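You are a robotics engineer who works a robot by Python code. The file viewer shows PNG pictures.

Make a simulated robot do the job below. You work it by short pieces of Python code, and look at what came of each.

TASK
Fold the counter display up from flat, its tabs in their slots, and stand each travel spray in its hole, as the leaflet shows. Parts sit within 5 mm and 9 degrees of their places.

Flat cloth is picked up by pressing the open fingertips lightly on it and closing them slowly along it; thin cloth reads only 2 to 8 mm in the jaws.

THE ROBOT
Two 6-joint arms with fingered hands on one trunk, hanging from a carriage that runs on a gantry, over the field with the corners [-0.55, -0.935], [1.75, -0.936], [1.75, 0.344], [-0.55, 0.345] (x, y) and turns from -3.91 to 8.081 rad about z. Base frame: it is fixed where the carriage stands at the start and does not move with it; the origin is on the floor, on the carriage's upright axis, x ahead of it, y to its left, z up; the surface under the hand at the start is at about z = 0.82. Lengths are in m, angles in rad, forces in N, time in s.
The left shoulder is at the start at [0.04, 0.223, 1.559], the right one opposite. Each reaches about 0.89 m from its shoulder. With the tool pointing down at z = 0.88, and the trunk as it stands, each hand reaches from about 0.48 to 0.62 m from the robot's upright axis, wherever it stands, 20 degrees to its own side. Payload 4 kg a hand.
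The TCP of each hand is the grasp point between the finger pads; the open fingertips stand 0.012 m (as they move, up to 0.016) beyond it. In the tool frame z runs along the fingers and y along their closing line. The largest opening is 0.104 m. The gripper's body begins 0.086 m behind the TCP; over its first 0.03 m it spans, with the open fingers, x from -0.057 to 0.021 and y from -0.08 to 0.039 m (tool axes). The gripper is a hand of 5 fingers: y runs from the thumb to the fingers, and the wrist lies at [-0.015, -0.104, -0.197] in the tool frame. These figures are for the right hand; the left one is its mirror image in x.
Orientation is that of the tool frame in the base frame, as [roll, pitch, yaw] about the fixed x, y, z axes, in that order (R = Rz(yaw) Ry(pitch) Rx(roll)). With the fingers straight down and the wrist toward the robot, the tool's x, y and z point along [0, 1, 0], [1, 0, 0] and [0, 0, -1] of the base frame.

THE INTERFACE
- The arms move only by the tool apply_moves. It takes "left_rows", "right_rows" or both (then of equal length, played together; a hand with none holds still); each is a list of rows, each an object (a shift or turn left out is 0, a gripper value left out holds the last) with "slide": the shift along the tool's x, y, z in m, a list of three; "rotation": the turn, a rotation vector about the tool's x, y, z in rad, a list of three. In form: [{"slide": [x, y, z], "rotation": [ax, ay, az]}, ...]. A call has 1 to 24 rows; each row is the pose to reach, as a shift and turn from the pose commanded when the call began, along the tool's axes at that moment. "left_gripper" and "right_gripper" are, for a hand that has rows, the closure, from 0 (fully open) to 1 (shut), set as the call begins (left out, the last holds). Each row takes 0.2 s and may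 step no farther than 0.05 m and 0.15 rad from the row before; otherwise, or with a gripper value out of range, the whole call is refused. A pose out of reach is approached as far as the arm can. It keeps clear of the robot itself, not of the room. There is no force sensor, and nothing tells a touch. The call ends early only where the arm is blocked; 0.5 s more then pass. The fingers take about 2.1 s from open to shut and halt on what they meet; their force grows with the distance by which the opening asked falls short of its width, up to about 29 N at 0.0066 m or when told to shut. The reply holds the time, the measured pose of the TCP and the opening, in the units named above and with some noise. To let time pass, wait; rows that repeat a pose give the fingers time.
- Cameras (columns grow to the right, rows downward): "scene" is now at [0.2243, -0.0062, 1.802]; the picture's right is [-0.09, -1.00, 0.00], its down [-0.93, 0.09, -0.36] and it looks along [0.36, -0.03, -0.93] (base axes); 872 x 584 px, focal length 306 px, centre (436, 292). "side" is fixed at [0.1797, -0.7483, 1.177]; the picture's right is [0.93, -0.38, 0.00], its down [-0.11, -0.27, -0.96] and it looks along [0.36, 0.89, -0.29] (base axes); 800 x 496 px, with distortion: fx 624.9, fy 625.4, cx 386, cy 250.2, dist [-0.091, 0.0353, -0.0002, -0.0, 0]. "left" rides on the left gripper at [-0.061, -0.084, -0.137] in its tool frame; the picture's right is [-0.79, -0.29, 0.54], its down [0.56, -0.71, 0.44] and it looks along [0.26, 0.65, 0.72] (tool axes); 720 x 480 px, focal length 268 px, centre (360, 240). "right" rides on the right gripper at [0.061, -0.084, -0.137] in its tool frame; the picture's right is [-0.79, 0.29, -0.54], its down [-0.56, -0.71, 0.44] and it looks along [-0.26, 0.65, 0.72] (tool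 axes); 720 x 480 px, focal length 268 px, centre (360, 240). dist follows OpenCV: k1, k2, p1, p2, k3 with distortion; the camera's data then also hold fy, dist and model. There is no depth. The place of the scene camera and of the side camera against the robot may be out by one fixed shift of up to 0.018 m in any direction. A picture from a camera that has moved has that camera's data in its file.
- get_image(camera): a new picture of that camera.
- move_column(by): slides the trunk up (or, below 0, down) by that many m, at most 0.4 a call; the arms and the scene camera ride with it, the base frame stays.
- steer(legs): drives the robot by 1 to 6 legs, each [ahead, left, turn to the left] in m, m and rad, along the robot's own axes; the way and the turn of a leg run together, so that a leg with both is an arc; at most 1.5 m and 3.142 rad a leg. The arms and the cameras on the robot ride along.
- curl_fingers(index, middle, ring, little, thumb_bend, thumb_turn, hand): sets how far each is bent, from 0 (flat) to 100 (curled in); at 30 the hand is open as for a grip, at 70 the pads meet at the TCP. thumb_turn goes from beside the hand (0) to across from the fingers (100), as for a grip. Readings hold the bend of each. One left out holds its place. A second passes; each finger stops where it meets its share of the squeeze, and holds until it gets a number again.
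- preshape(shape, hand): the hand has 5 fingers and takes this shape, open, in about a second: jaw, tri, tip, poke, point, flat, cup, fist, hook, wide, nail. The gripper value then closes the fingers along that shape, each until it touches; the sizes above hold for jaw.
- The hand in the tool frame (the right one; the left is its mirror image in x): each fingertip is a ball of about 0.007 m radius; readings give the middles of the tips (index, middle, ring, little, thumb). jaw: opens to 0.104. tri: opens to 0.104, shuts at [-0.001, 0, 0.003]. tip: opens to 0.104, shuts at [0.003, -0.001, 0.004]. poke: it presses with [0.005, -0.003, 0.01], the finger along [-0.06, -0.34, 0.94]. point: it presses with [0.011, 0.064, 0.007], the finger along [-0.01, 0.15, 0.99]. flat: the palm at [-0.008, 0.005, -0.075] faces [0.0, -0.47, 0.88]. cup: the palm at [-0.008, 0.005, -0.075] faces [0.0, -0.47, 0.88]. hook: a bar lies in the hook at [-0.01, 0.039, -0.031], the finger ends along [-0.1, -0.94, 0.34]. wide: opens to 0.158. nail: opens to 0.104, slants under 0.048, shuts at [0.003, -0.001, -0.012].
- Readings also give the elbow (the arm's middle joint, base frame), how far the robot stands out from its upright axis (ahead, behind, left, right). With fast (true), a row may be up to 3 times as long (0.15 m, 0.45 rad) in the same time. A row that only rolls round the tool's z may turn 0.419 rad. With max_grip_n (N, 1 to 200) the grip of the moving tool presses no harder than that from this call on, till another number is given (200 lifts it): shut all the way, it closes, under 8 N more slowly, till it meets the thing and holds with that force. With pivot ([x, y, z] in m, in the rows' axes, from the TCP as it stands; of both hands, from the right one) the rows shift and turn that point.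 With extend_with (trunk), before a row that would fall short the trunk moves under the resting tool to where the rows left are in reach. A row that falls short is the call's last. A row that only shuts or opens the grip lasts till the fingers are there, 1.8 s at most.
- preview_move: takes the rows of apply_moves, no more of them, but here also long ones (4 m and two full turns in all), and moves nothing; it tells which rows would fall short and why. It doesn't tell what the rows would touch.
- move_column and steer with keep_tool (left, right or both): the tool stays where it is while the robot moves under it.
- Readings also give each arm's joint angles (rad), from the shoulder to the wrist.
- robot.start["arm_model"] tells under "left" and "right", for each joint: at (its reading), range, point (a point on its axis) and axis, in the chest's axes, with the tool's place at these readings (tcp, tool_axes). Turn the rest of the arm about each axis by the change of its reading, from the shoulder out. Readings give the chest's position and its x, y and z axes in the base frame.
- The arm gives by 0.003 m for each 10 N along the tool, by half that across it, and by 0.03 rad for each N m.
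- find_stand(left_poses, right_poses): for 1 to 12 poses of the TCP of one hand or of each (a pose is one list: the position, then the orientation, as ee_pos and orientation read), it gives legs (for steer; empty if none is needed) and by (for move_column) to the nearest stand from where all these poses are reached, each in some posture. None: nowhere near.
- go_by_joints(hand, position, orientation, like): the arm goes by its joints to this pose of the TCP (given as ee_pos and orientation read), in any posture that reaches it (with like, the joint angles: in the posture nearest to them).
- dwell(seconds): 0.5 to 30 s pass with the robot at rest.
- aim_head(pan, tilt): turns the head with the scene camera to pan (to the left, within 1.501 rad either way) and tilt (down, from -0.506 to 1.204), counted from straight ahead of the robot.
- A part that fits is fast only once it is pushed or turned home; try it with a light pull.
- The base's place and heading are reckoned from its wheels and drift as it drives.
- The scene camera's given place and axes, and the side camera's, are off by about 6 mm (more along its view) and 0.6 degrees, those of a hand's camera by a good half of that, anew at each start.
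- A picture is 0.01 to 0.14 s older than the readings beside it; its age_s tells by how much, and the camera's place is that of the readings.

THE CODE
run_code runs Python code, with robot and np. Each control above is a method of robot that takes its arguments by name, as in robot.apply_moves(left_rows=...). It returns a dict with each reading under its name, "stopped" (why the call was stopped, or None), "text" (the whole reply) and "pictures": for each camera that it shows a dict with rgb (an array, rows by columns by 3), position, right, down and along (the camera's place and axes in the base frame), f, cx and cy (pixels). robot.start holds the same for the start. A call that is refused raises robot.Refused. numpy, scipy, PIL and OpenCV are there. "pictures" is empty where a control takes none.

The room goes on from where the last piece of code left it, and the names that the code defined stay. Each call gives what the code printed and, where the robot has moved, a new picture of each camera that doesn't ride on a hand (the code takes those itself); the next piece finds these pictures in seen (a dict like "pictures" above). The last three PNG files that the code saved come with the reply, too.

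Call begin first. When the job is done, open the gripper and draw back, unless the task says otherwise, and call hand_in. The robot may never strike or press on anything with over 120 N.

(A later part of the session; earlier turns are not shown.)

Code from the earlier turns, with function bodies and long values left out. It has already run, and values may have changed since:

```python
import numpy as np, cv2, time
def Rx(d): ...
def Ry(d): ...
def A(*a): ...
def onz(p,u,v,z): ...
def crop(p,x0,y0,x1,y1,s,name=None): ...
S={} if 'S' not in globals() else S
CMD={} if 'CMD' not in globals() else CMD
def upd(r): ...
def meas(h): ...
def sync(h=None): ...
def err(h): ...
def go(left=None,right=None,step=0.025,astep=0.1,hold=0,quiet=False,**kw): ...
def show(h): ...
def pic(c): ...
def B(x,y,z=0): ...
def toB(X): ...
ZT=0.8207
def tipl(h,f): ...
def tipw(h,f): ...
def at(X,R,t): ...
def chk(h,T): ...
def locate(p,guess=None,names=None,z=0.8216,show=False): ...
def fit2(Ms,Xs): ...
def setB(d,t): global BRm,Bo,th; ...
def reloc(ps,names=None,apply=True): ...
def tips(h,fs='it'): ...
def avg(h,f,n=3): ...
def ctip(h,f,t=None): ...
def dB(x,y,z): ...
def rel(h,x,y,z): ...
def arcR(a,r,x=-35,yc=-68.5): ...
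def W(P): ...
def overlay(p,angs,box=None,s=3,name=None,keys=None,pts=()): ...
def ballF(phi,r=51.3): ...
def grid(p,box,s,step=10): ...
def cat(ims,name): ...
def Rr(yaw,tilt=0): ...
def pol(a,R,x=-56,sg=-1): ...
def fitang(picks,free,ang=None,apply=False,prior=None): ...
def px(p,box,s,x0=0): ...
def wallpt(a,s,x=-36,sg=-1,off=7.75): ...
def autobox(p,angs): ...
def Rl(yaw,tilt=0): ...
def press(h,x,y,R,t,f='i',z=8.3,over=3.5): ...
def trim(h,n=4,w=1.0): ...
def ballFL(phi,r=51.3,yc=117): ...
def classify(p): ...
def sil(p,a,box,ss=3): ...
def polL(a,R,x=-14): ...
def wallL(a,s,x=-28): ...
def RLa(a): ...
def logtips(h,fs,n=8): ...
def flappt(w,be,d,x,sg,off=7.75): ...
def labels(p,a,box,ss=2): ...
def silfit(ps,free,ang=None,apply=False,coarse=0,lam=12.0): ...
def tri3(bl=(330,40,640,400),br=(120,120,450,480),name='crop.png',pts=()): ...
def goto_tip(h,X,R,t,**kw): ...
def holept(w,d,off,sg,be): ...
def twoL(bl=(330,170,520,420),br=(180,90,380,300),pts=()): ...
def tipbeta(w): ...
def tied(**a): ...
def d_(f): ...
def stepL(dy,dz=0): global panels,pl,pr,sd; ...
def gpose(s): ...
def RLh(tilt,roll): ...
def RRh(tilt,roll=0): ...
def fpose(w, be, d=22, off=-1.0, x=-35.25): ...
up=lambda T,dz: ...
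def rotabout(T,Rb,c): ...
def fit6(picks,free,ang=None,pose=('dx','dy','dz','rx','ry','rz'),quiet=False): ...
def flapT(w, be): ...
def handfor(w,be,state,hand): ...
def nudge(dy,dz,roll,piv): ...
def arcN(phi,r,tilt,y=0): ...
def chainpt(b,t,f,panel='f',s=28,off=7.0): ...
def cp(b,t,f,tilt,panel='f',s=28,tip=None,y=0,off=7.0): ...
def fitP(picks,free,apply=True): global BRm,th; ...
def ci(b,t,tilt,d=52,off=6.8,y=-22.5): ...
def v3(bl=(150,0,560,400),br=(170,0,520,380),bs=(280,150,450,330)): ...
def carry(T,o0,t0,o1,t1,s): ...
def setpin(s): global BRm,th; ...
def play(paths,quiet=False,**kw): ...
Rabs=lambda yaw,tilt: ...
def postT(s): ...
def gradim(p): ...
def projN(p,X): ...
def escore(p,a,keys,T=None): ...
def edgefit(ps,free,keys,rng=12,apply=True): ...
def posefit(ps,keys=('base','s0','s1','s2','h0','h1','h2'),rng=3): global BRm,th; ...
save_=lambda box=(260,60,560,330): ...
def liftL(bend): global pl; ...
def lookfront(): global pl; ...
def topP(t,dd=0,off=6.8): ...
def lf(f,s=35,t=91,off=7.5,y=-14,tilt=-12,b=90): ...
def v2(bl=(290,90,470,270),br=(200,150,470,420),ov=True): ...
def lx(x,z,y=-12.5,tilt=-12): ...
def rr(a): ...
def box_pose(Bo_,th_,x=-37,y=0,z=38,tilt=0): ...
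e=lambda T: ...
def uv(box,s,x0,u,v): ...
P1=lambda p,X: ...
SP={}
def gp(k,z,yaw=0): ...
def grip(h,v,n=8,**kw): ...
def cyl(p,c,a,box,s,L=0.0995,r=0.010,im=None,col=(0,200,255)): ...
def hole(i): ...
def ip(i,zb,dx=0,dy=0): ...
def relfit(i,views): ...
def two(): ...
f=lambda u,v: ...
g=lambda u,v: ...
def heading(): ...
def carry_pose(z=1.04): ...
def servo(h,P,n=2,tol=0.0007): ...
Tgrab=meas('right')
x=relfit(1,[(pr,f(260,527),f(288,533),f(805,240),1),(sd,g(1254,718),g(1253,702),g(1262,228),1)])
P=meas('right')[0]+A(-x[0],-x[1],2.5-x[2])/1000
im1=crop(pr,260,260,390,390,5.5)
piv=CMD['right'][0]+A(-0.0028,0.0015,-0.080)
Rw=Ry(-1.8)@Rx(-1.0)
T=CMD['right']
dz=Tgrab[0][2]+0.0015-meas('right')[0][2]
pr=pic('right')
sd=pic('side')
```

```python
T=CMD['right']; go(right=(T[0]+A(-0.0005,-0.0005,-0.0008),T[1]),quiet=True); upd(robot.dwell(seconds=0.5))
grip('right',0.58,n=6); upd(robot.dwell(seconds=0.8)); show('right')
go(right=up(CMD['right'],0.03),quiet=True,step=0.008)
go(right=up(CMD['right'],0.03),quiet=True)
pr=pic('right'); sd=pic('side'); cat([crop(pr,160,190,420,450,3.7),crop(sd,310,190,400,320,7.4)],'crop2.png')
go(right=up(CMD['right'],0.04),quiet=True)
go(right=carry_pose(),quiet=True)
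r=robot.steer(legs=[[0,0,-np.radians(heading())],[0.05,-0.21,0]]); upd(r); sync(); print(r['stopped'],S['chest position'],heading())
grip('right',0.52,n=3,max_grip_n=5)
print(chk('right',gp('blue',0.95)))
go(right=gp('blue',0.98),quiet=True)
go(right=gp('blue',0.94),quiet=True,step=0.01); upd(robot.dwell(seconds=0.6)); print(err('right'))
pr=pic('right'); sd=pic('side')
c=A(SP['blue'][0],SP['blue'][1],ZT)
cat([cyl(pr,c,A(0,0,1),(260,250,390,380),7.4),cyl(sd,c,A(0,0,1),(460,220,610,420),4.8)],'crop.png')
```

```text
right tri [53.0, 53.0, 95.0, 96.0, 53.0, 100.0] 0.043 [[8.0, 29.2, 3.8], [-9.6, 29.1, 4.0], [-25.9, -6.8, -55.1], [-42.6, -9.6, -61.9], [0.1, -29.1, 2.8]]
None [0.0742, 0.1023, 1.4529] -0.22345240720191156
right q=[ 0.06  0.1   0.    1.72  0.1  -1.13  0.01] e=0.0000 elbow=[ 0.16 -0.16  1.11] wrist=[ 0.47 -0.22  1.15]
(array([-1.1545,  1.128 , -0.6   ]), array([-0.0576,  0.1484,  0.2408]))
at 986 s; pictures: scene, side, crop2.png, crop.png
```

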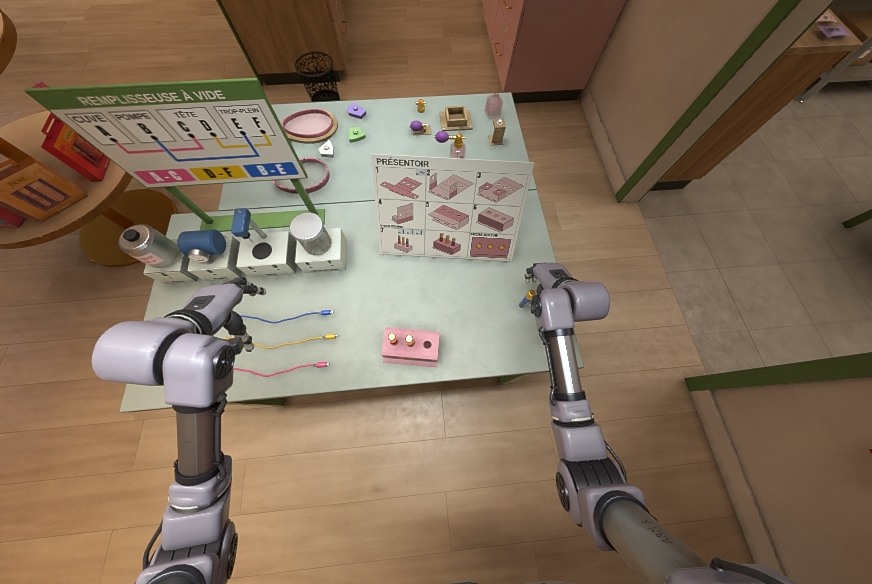

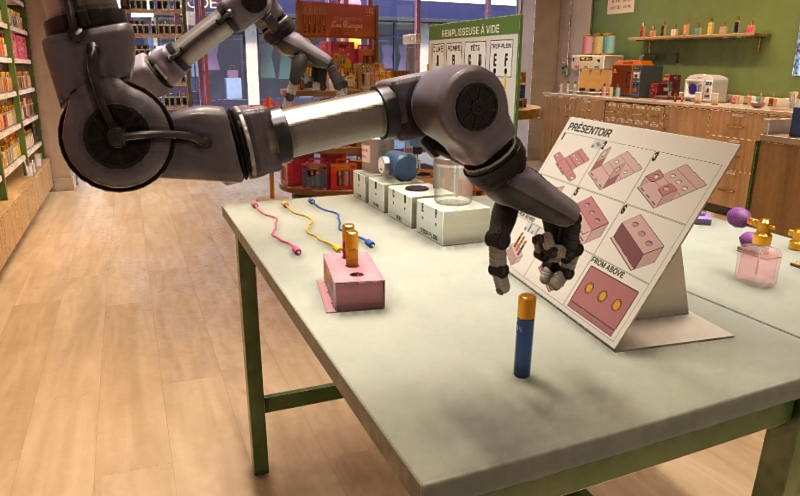

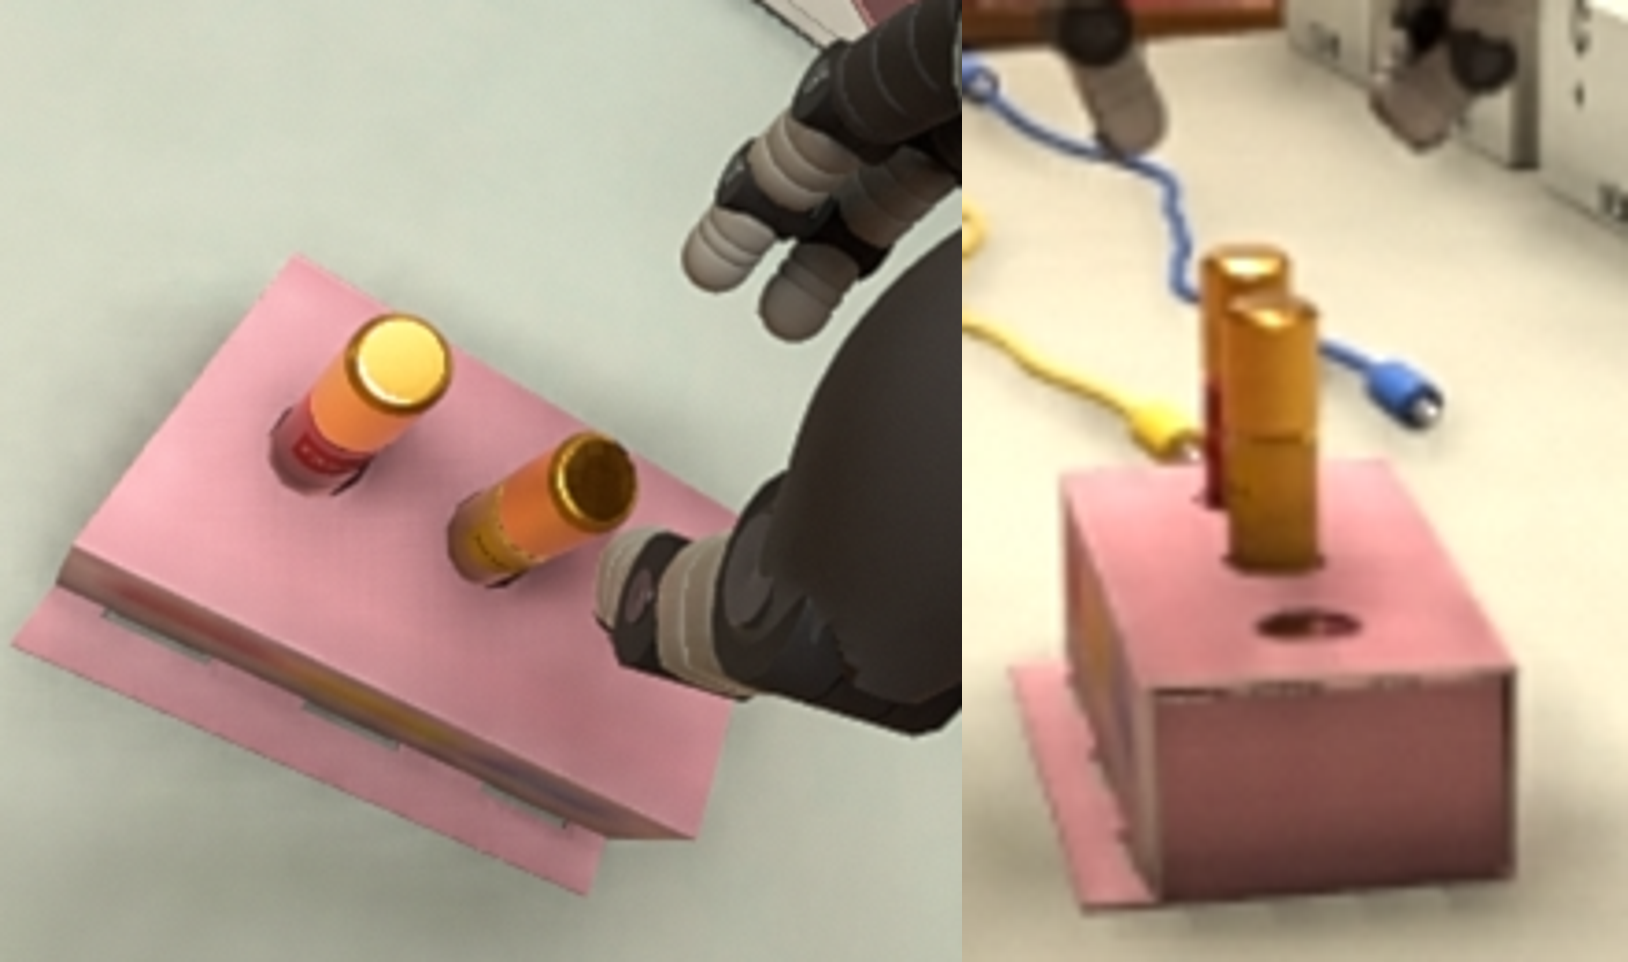

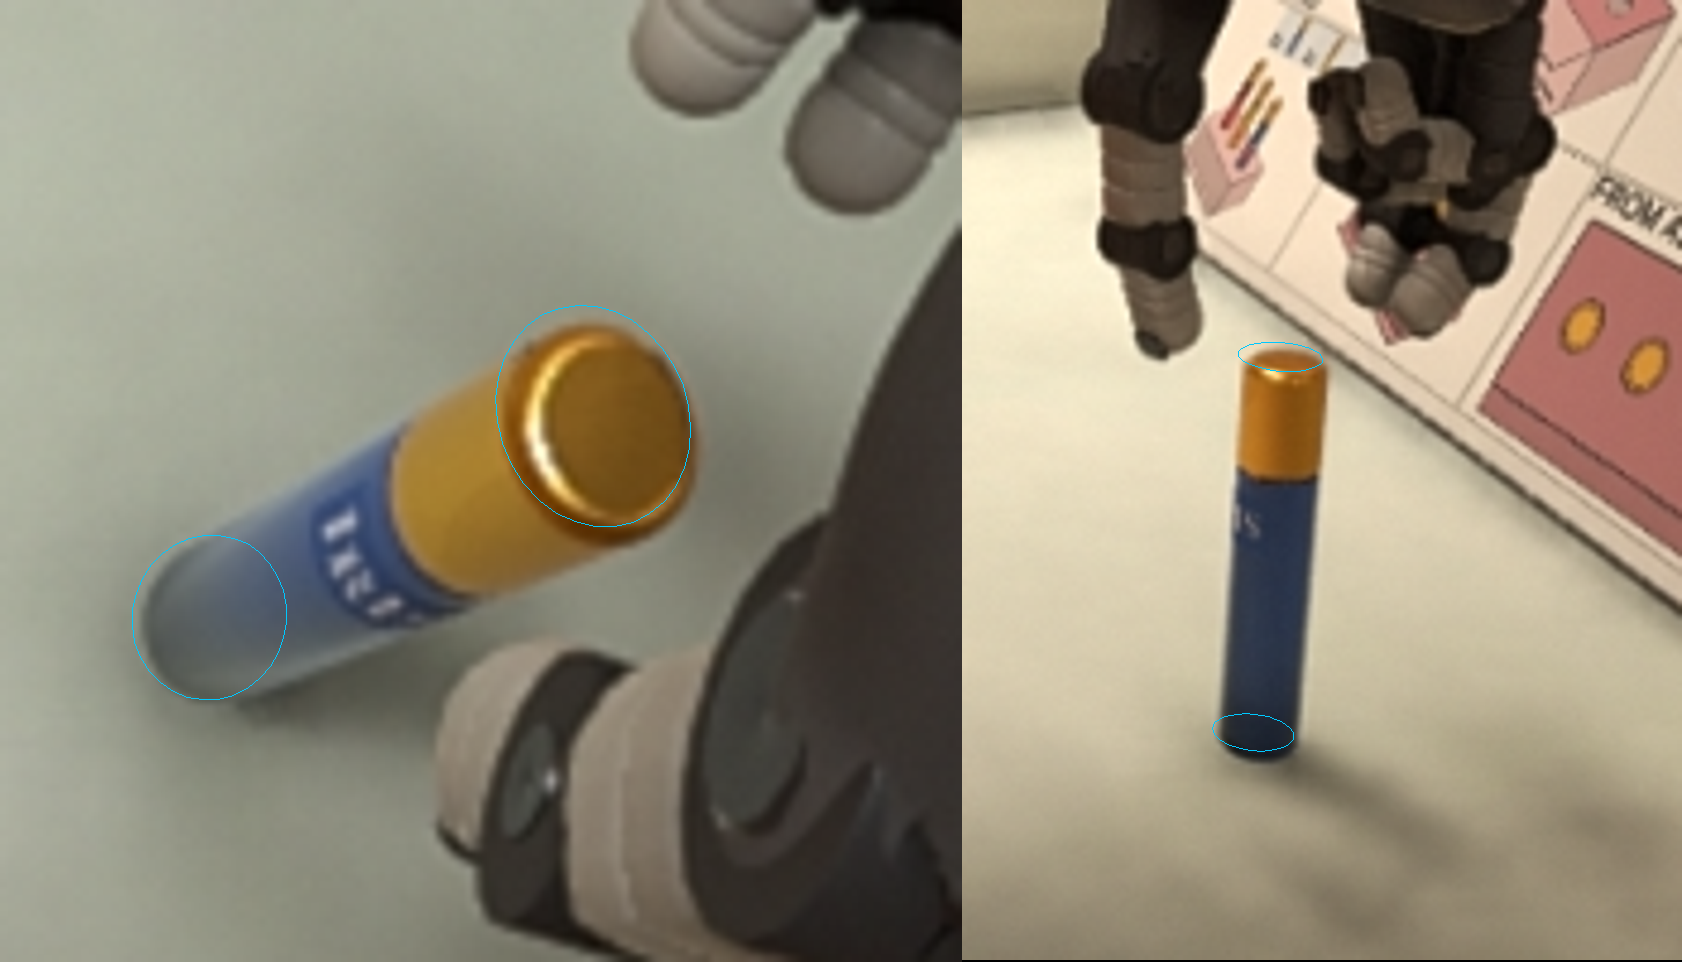

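```python
X=onz(pr,*uv((260,250),7.4,0,610,428),0.9203); print(X,SP['blue'])
SP['blue'][:2]=X[:2]
c=A(SP['blue'][0],SP['blue'][1],ZT)
go(right=gp('blue',0.909),quiet=True,step=0.008)
print(servo('right',A(c[0]-0.0005,c[1]+0.0014,0.909)))
grip('right',0.72,n=5,max_grip_n=5)
grip('right',0.93,n=8,max_grip_n=5); upd(robot.dwell(seconds=1.0)); show('right')
pr=pic('right'); sd=pic('side')
im=[cyl(pr,c,A(0,0,1),(270,240,400,360),3.8),cyl(sd,c,A(0,0,1),(470,250,580,395),4)]
Tgrab=meas('right'); print(Tgrab[0])
go(right=up(CMD['right'],0.012),quiet=True,step=0.003); upd(robot.dwell(seconds=0.8)); show('right')
pr=pic('right'); sd=pic('side'); c2=c+meas('right')[0]-Tgrab[0]
cat(im+[cyl(pr,c2,A(0,0,1),(270,240,400,360),3.8),cyl(sd,c2,A(0,0,1),(470,240,580,385),4)],'crop.png')
```

```text
[ 0.5784 -0.2066  0.9203] [ 0.579  -0.2048  0.9203]
[0.2 1.4 1.3]
right tri [65.0, 65.0, 99.0, 100.0, 66.0, 100.0] 0.0121 [[6.8, 13.9, 3.7], [-10.1, 12.5, 3.8], [-27.0, -6.2, -62.0], [-41.7, -9.2, -67.2], [0.1, -15.0, 2.7]]
[ 0.5781 -0.2037  0.9104]
right tri [65.0, 65.0, 99.0, 100.0, 66.0, 100.0] 0.0117 [[6.8, 13.9, 3.7], [-10.1, 12.5, 3.8], [-27.0, -6.2, -62.0], [-41.7, -9.2, -67.2], [0.4, -14.9, 2.8]]
at 997 s; pictures: scene, side, crop.png
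```

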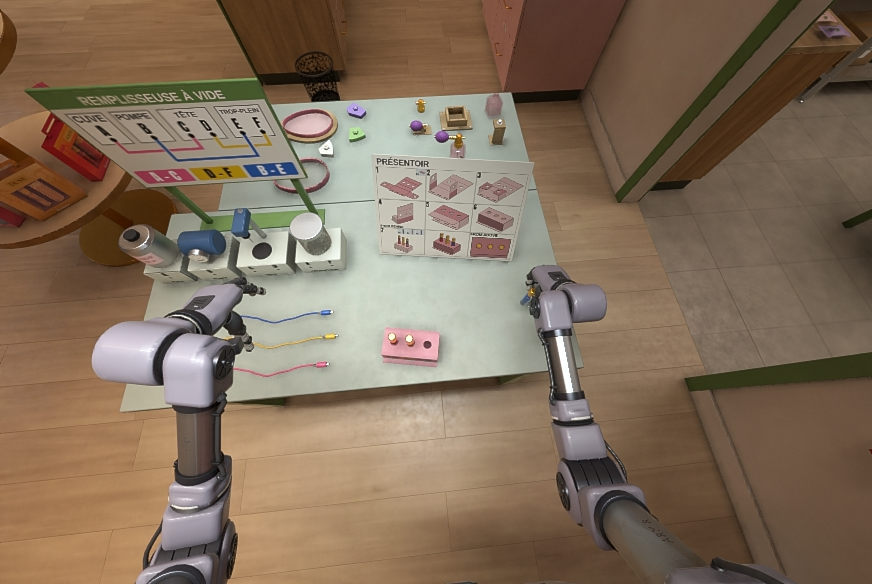

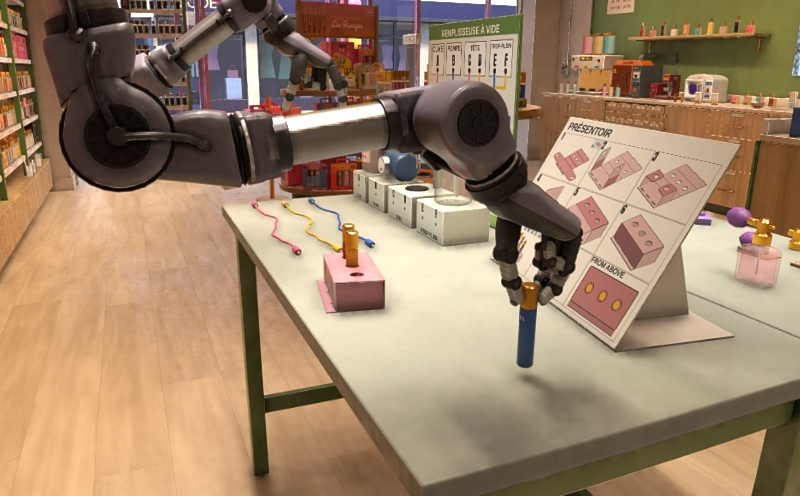

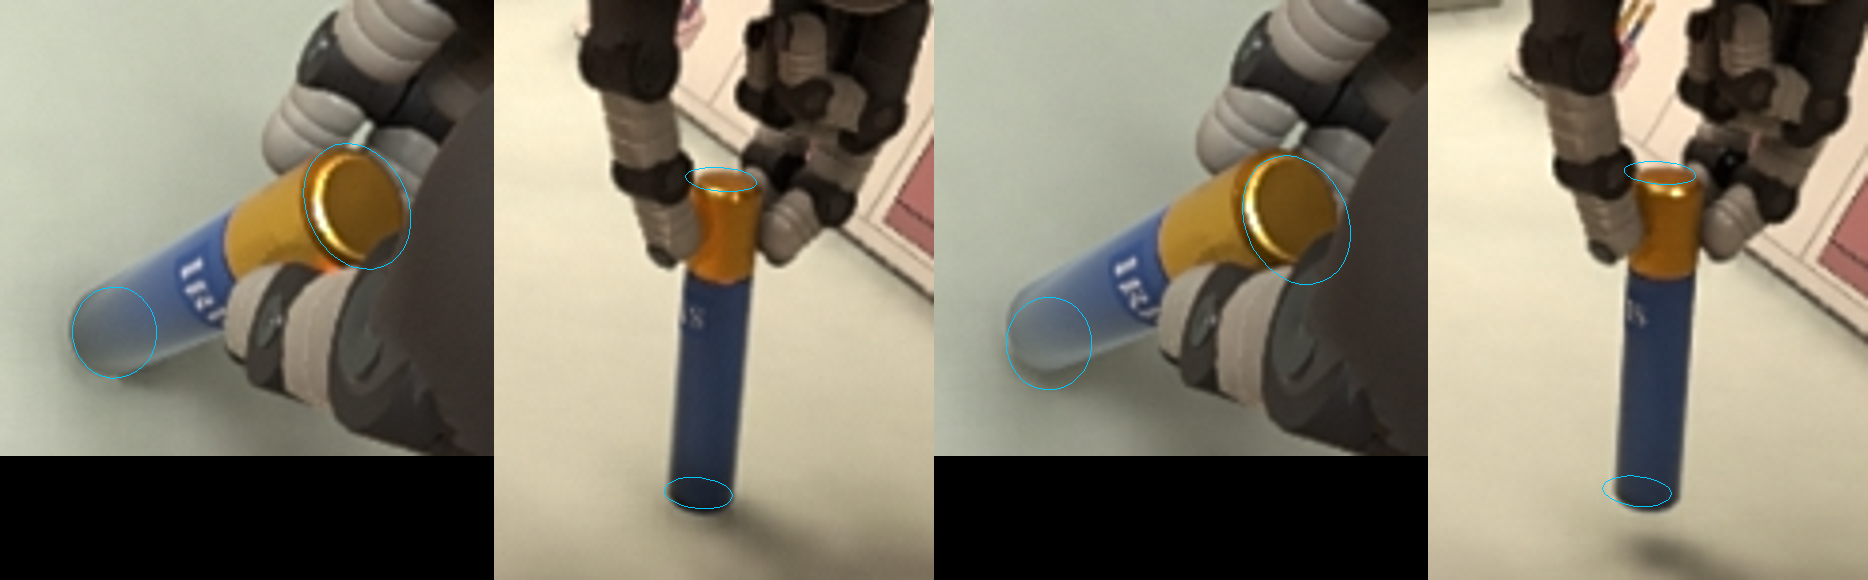

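```python
go(right=up(CMD['right'],0.05),quiet=True,step=0.012)
go(right=carry_pose(),quiet=True,step=0.02)
r=robot.steer(legs=[[-0.05,0.21,0],[0,0,np.radians(12)]]); upd(r); sync(); print(r['stopped'],S['chest position'],heading(),S['right_grip_width'])
print(chk('right',ip(2,75)))
go(right=ip(2,118),quiet=True,step=0.015,astep=0.06)
go(right=ip(2,73),quiet=True,step=0.008); upd(robot.dwell(seconds=0.6))
print(err('right'),S['right_grip_width'],(meas('right')[0]-hole(2))*1000)
pr=pic('right'); sd=pic('side')
def two(): cat([crop(pr,260,260,390,390,7.5),crop(sd,315,170,385,300,7.5)],'crop.png')
two()
```

```text
None [0.0257, 0.315, 1.4532] 12.151581038789589 0.0125
right q=[-0.24  0.02  0.    2.09 -0.24 -1.25  0.41] e=0.0000 elbow=[0.06 0.09 1.11] wrist=[0.37 0.1  1.18]
(array([ 1.11  ,  1.1837, -2.1   ]), array([-0.3314,  0.0975, -0.1173])) 0.0126 [  0.1537   2.5856 111.2418]
at 1006 s; pictures: scene, side, crop.png
```

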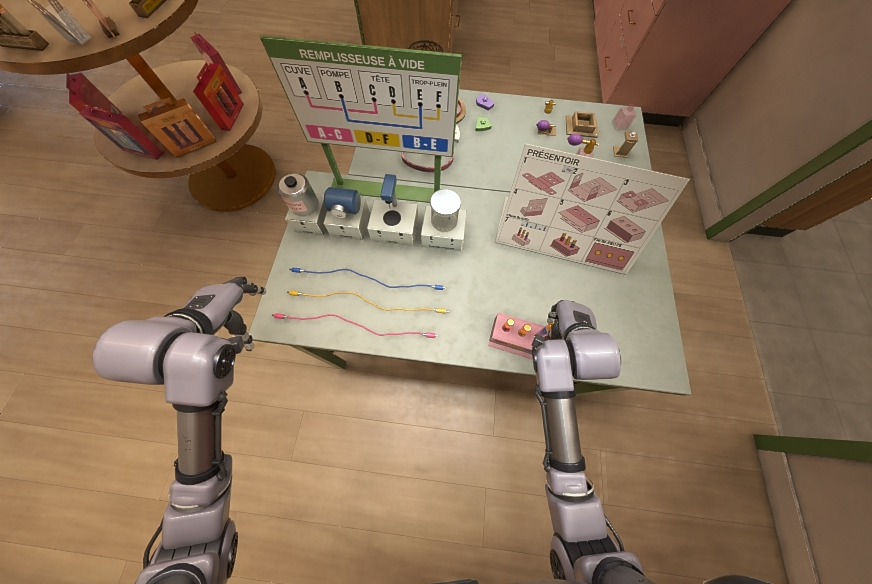

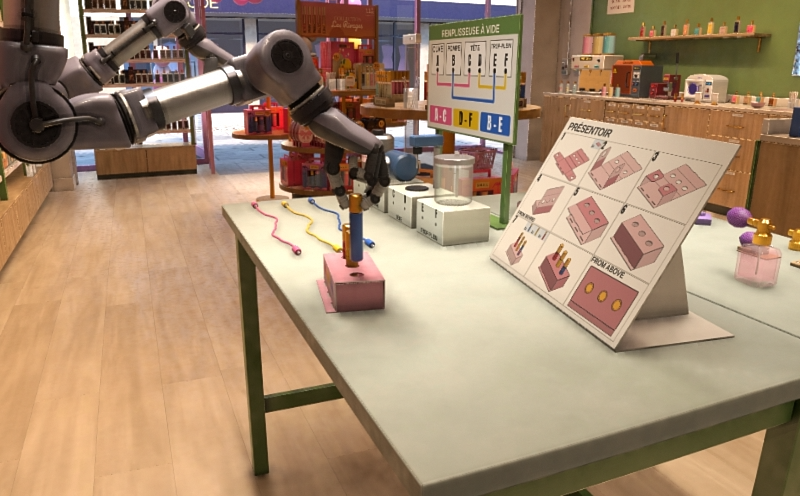

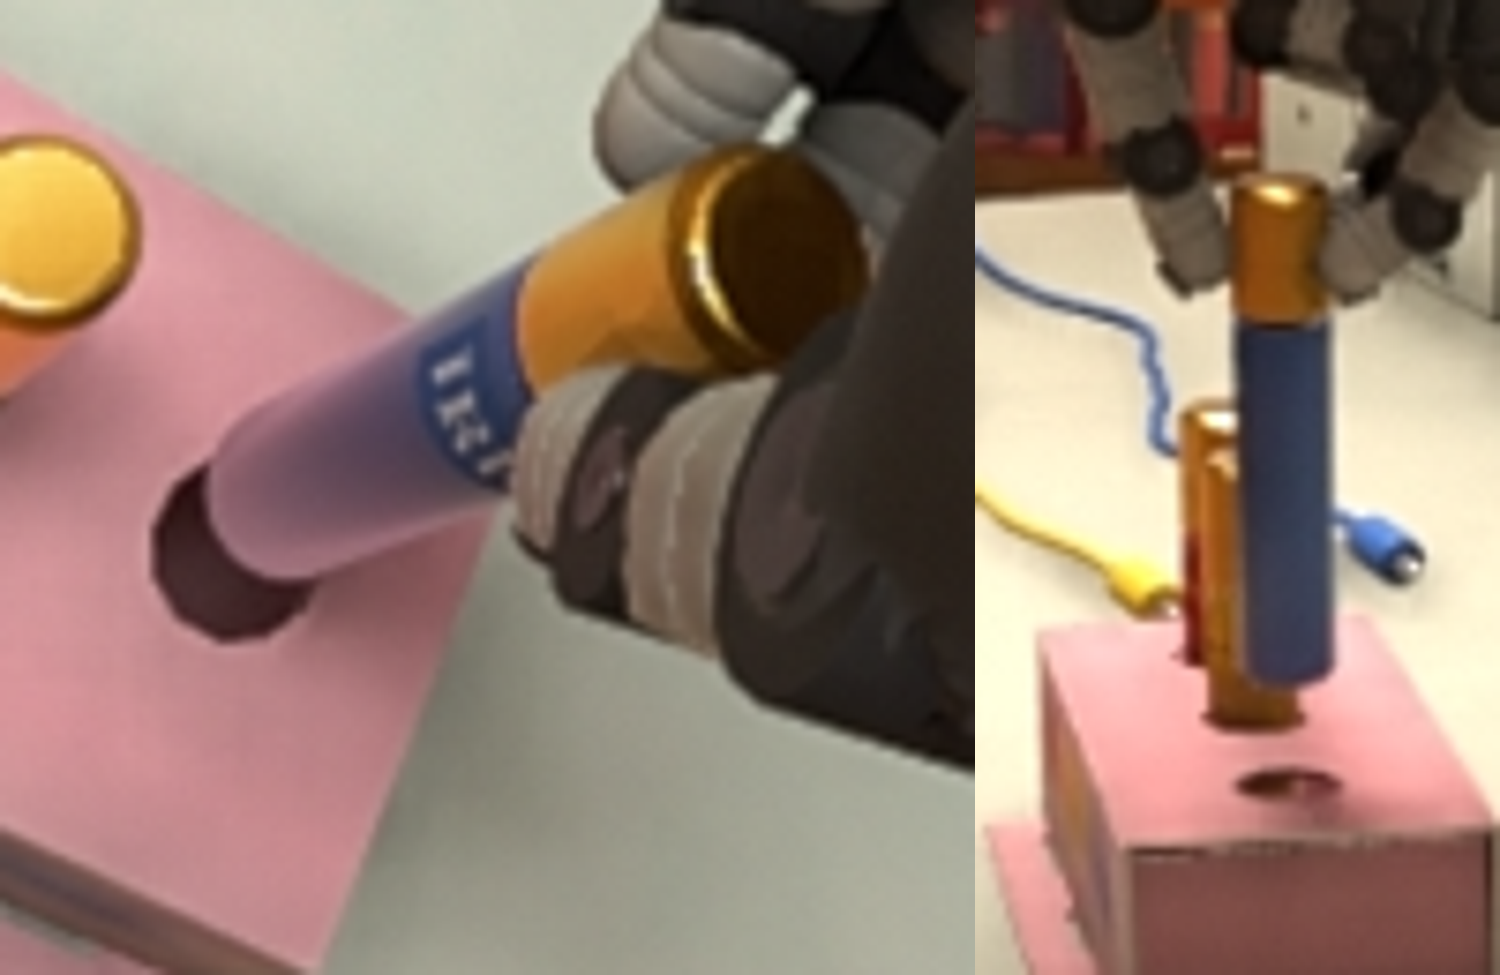

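```python
x=relfit(2,[(pr,f(236,550),f(288,494),f(782,252),1),(sd,g(1289,784),g(1290,673),g(1279,184),1)])
assert np.hypot(x[0],x[1])<7
P=meas('right')[0]+A(-x[0],-x[1],4-x[2])/1000; T=CMD['right']
go(right=(T[0]+P-meas('right')[0],T[1]),quiet=True,step=0.005)
print(servo('right',P,n=2),S['right_grip_width']); upd(robot.dwell(seconds=0.5))
pr=pic('right'); sd=pic('side'); two()
```

```text
foot rel hole (world mm) [ 1.3  2.9 22.9] tilt deg [-0.8 -0.6] res [ 0.1 -0.   0.  -0.1 -0.1 -0.2 -0.1  0.4 -0.  -0. ]
[-1.   0.1  0.8] 0.0125
at 1010 s; pictures: scene, side, crop.png
```

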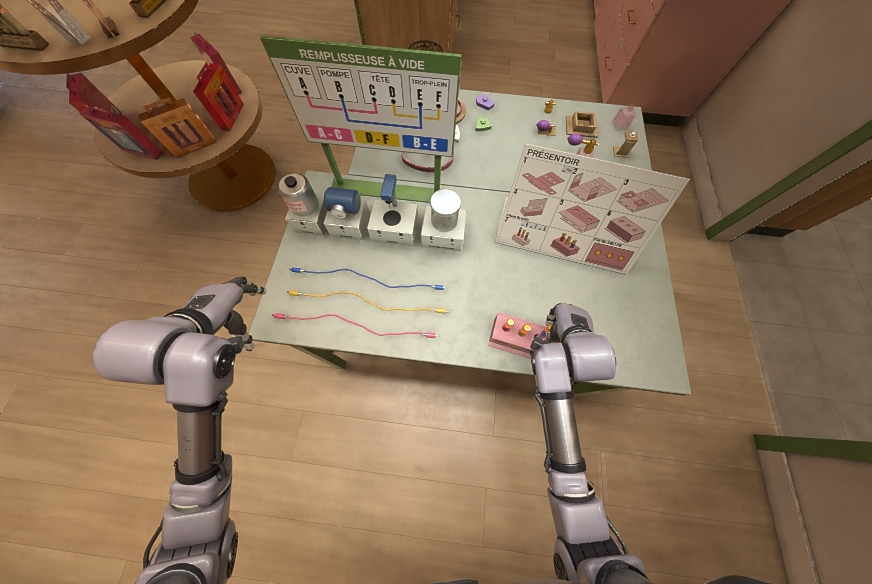

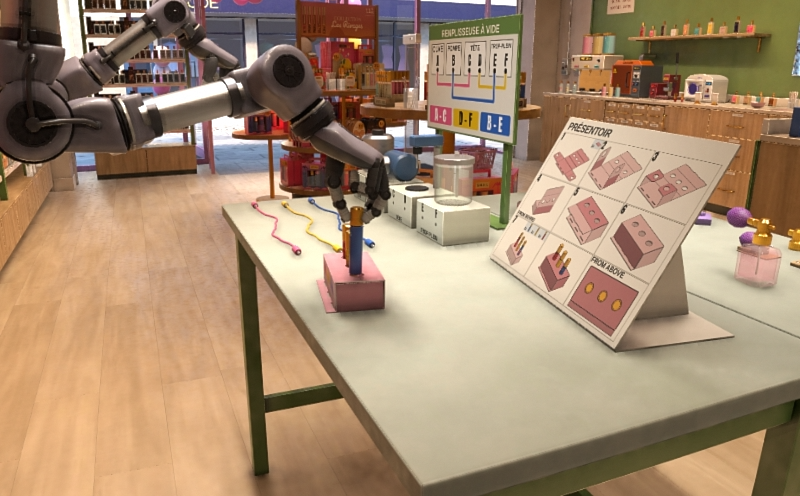

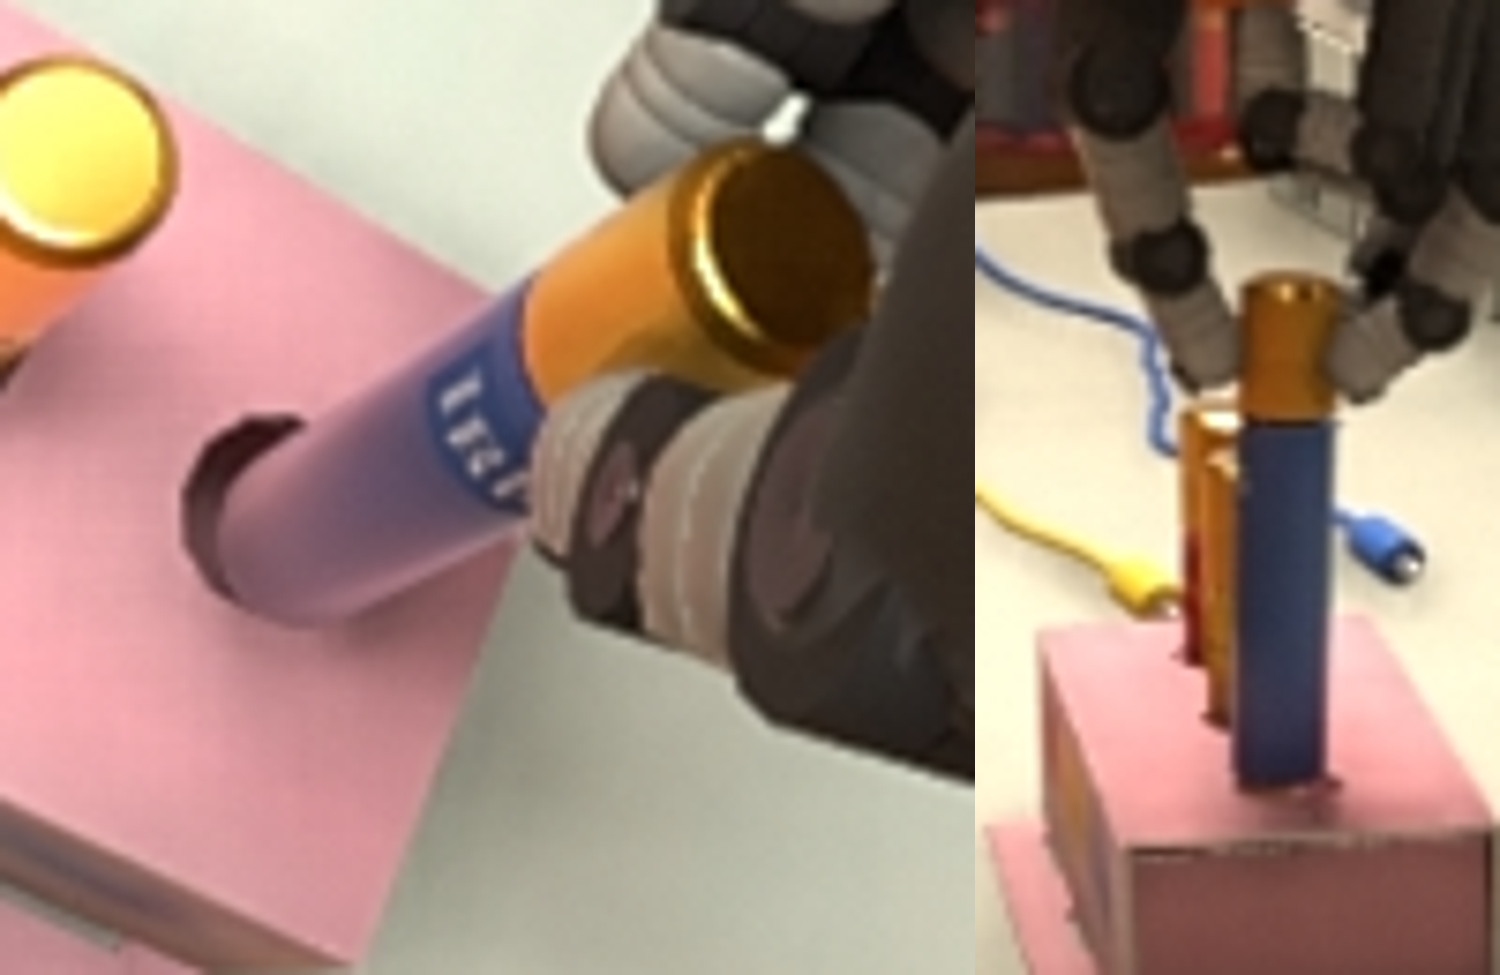

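```python
x=relfit(2,[(pr,f(274,513),f(298,543),f(782,245),1),(sd,g(1289,784),g(1281,775),g(1290,283),1)])
assert np.hypot(x[0],x[1])<6
P=meas('right')[0]+A(-x[0],-x[1],3-x[2])/1000; T=CMD['right']
go(right=(T[0]+P-meas('right')[0],T[1]),quiet=True,step=0.001)
print(servo('right',P,n=1),S['right_grip_width']); upd(robot.dwell(seconds=0.5)); show('right')
pr=pic('right'); sd=pic('side'); two()
```

```text
foot rel hole (world mm) [-3.2 -2.7  3.4] tilt deg [2.4 0.8] res [ 0.2 -0.2 -0.  -0.1 -0.4 -0.2 -0.1  0.5  0.1  0. ]
[ 1.  -1.3  0.3] 0.0111
right tri [64.0, 65.0, 99.0, 100.0, 65.0, 100.0] 0.0111 [[6.3, 14.2, 3.9], [-10.1, 12.5, 3.8], [-27.0, -6.2, -62.0], [-41.7, -9.2, -67.2], [0.1, -15.3, 2.2]]
at 1013 s; pictures: scene, side, crop.png
```

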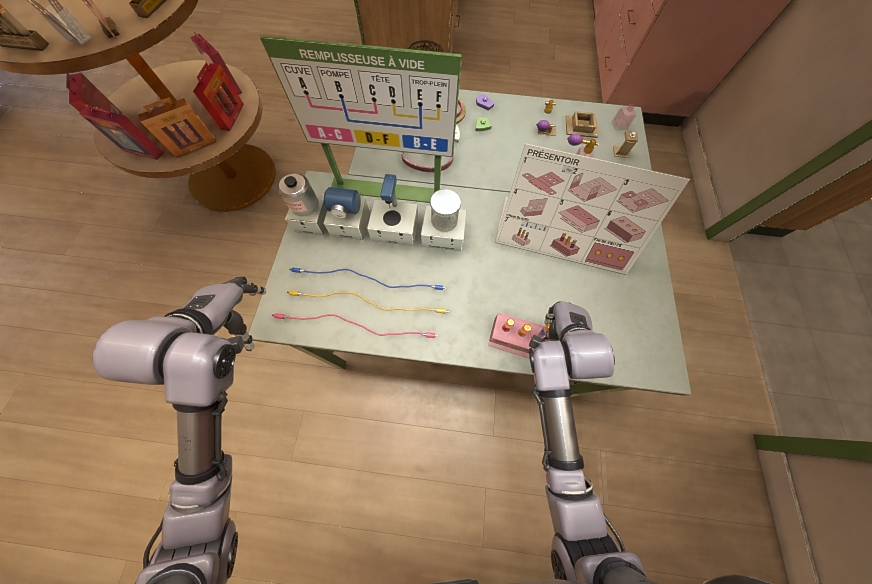

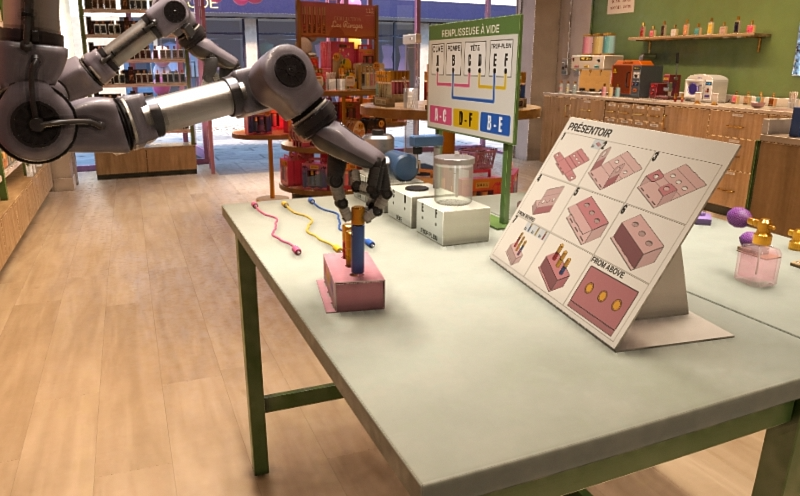

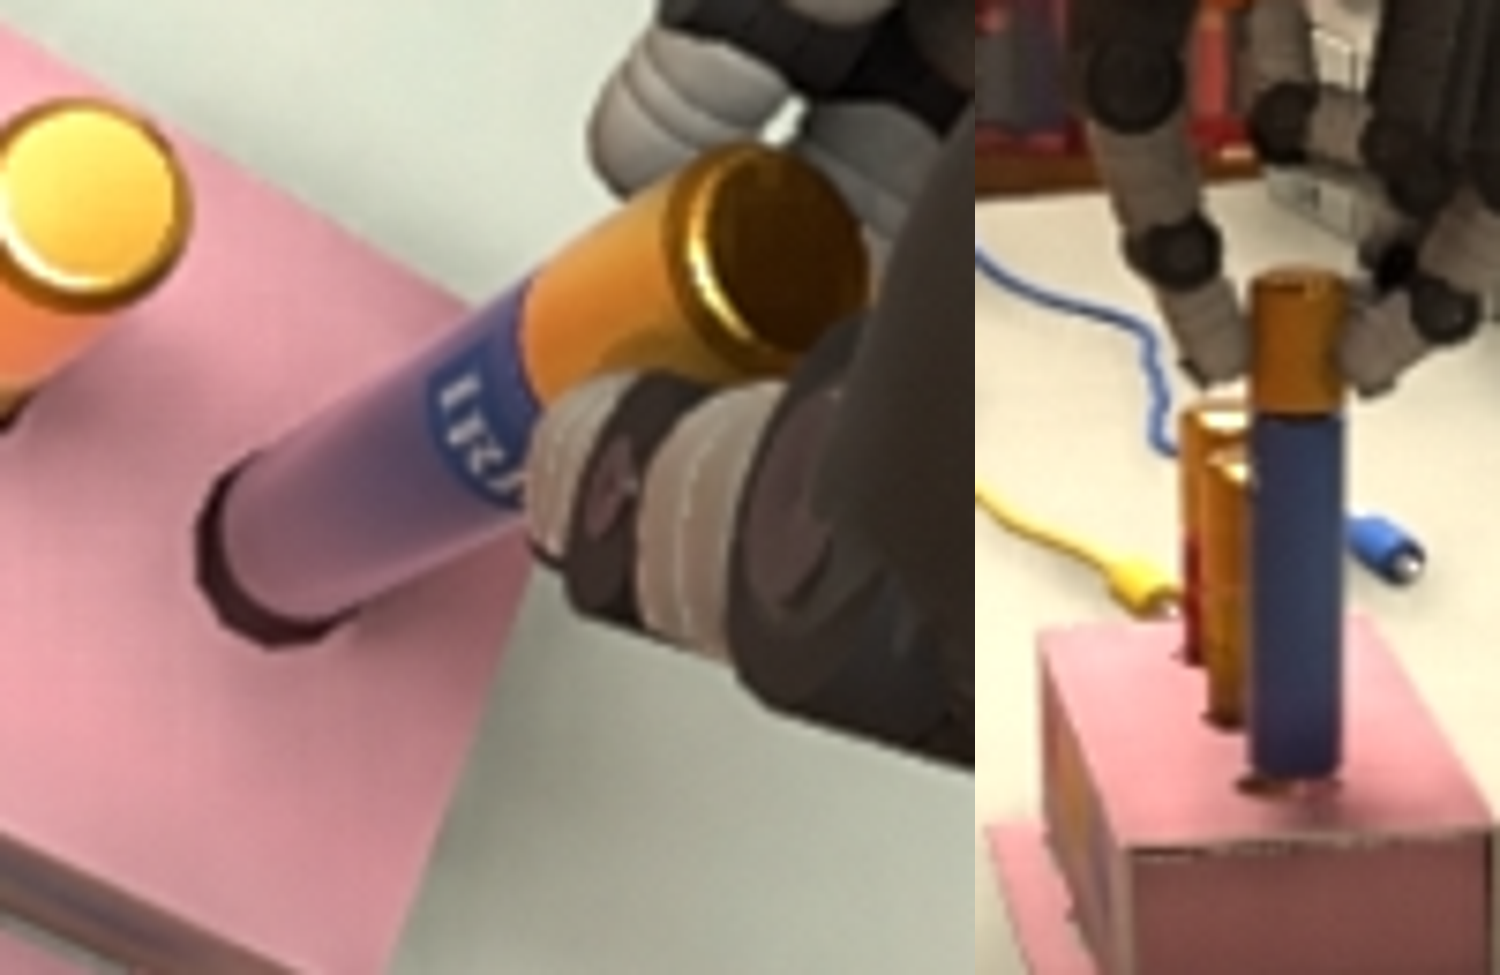

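```python
x=relfit(2,[(pr,f(287,547),f(303,533),f(782,250),1),(sd,g(1289,784),g(1297,767),g(1298,277),1)])
assert np.hypot(x[0],x[1])<3
T=CMD['right']
go(right=(T[0]+A(-0.7*x[0]/1000,-0.7*x[1]/1000,-0.002),T[1]),quiet=True,step=0.001)
go(right=up(CMD['right'],-0.011),quiet=True,step=0.0015); upd(robot.dwell(seconds=0.5))
print(err('right'),S['right_grip_width'],meas('right')[0][2],Tgrab[0][2])
pr=pic('right'); sd=pic('side'); two()
```

```text
foot rel hole (world mm) [ 1.1 -0.2  3.9] tilt deg [1.4 0.9] res [ 0.2 -0.2 -0.  -0.1 -0.4 -0.2 -0.1  0.5  0.1  0. ]
(array([-0.534 ,  1.6305,  0.3272]), array([-0.2878,  0.0198, -0.0026])) 0.0113 0.95 0.9104
at 1016 s; pictures: scene, side, crop.png
```

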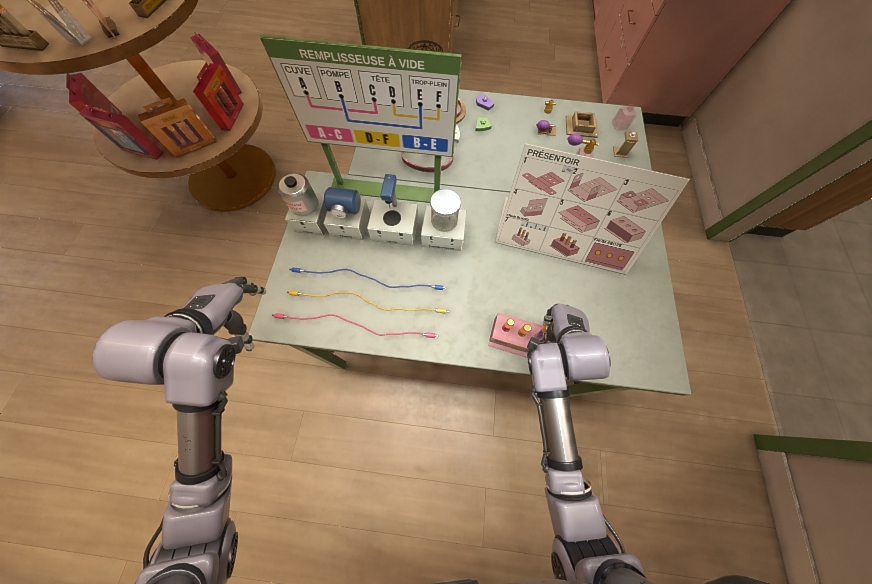

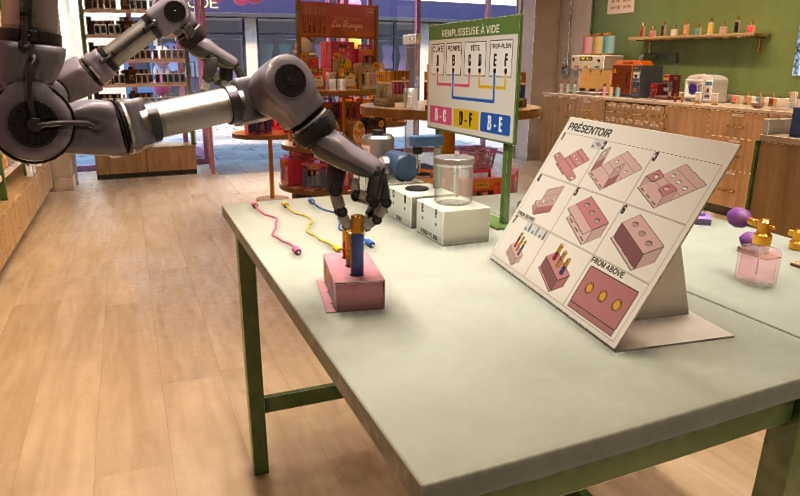

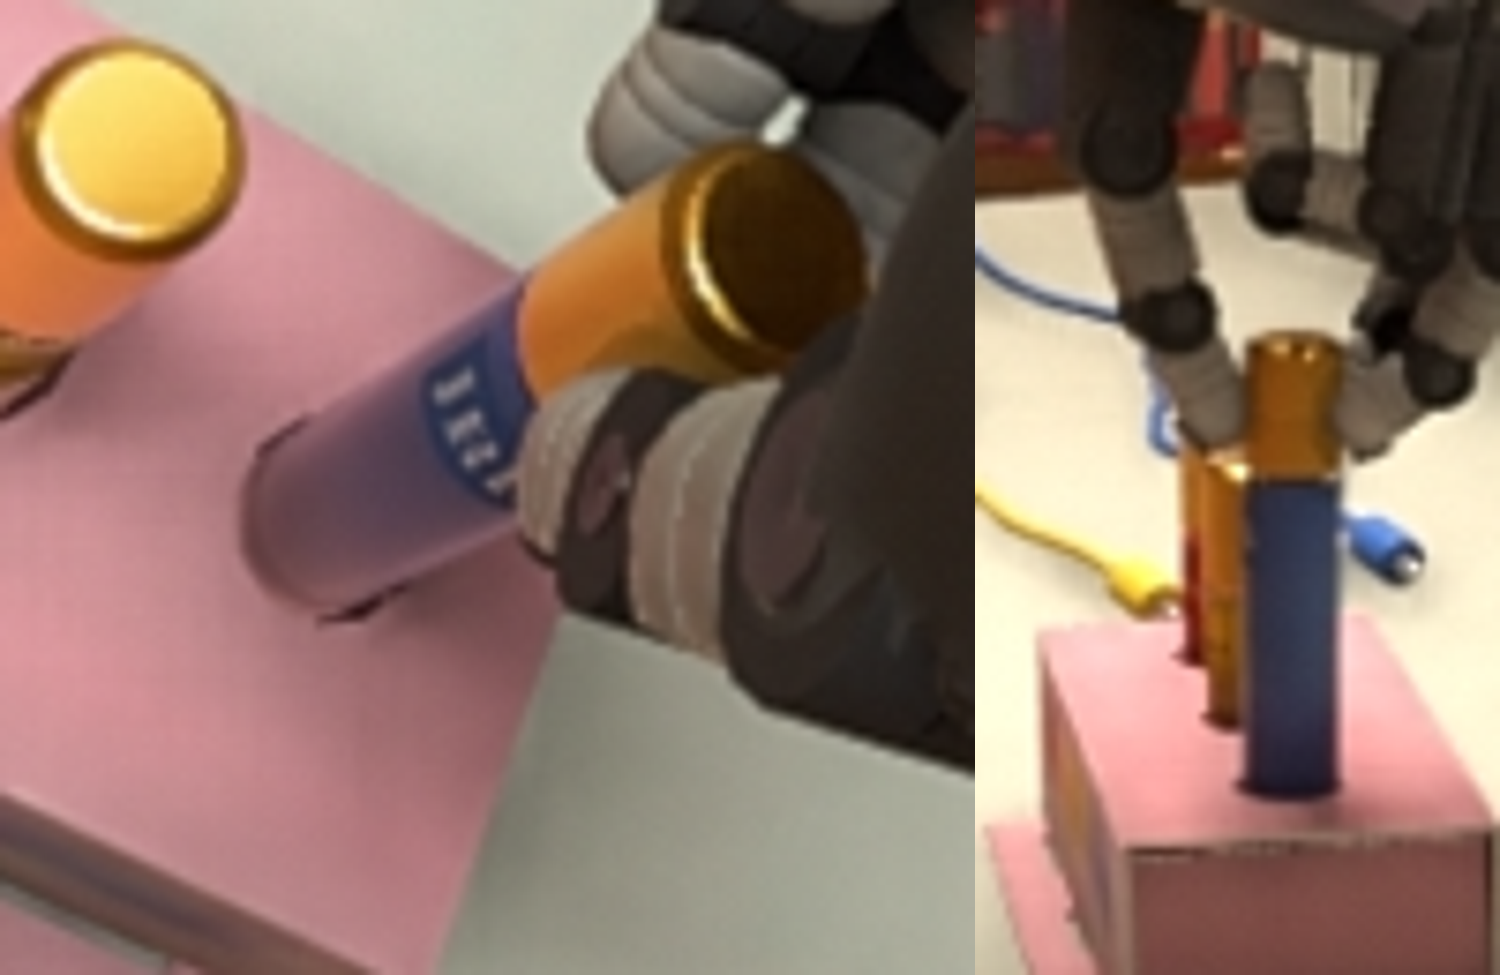

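```python
T=CMD['right']; dz=Tgrab[0][2]+0.0015-meas('right')[0][2]
go(right=(T[0]+A(-0.0012,-0.001,-0.012),T[1]),quiet=True,step=0.002)
go(right=up(CMD['right'],dz+0.012),quiet=True,step=0.003); upd(robot.dwell(seconds=0.6))
print(err('right'),S['right_grip_width'],meas('right')[0][2])
pr=pic('right'); sd=pic('side'); cat([crop(pr,270,240,400,370,7.5),crop(sd,315,190,385,320,7.5)],'crop.png')
```

```text
(array([ 0.566 ,  2.1305, -0.2728]), array([-0.2878,  0.0203, -0.1744])) 0.0118 0.9113
at 1021 s; pictures: scene, side, crop.png
```

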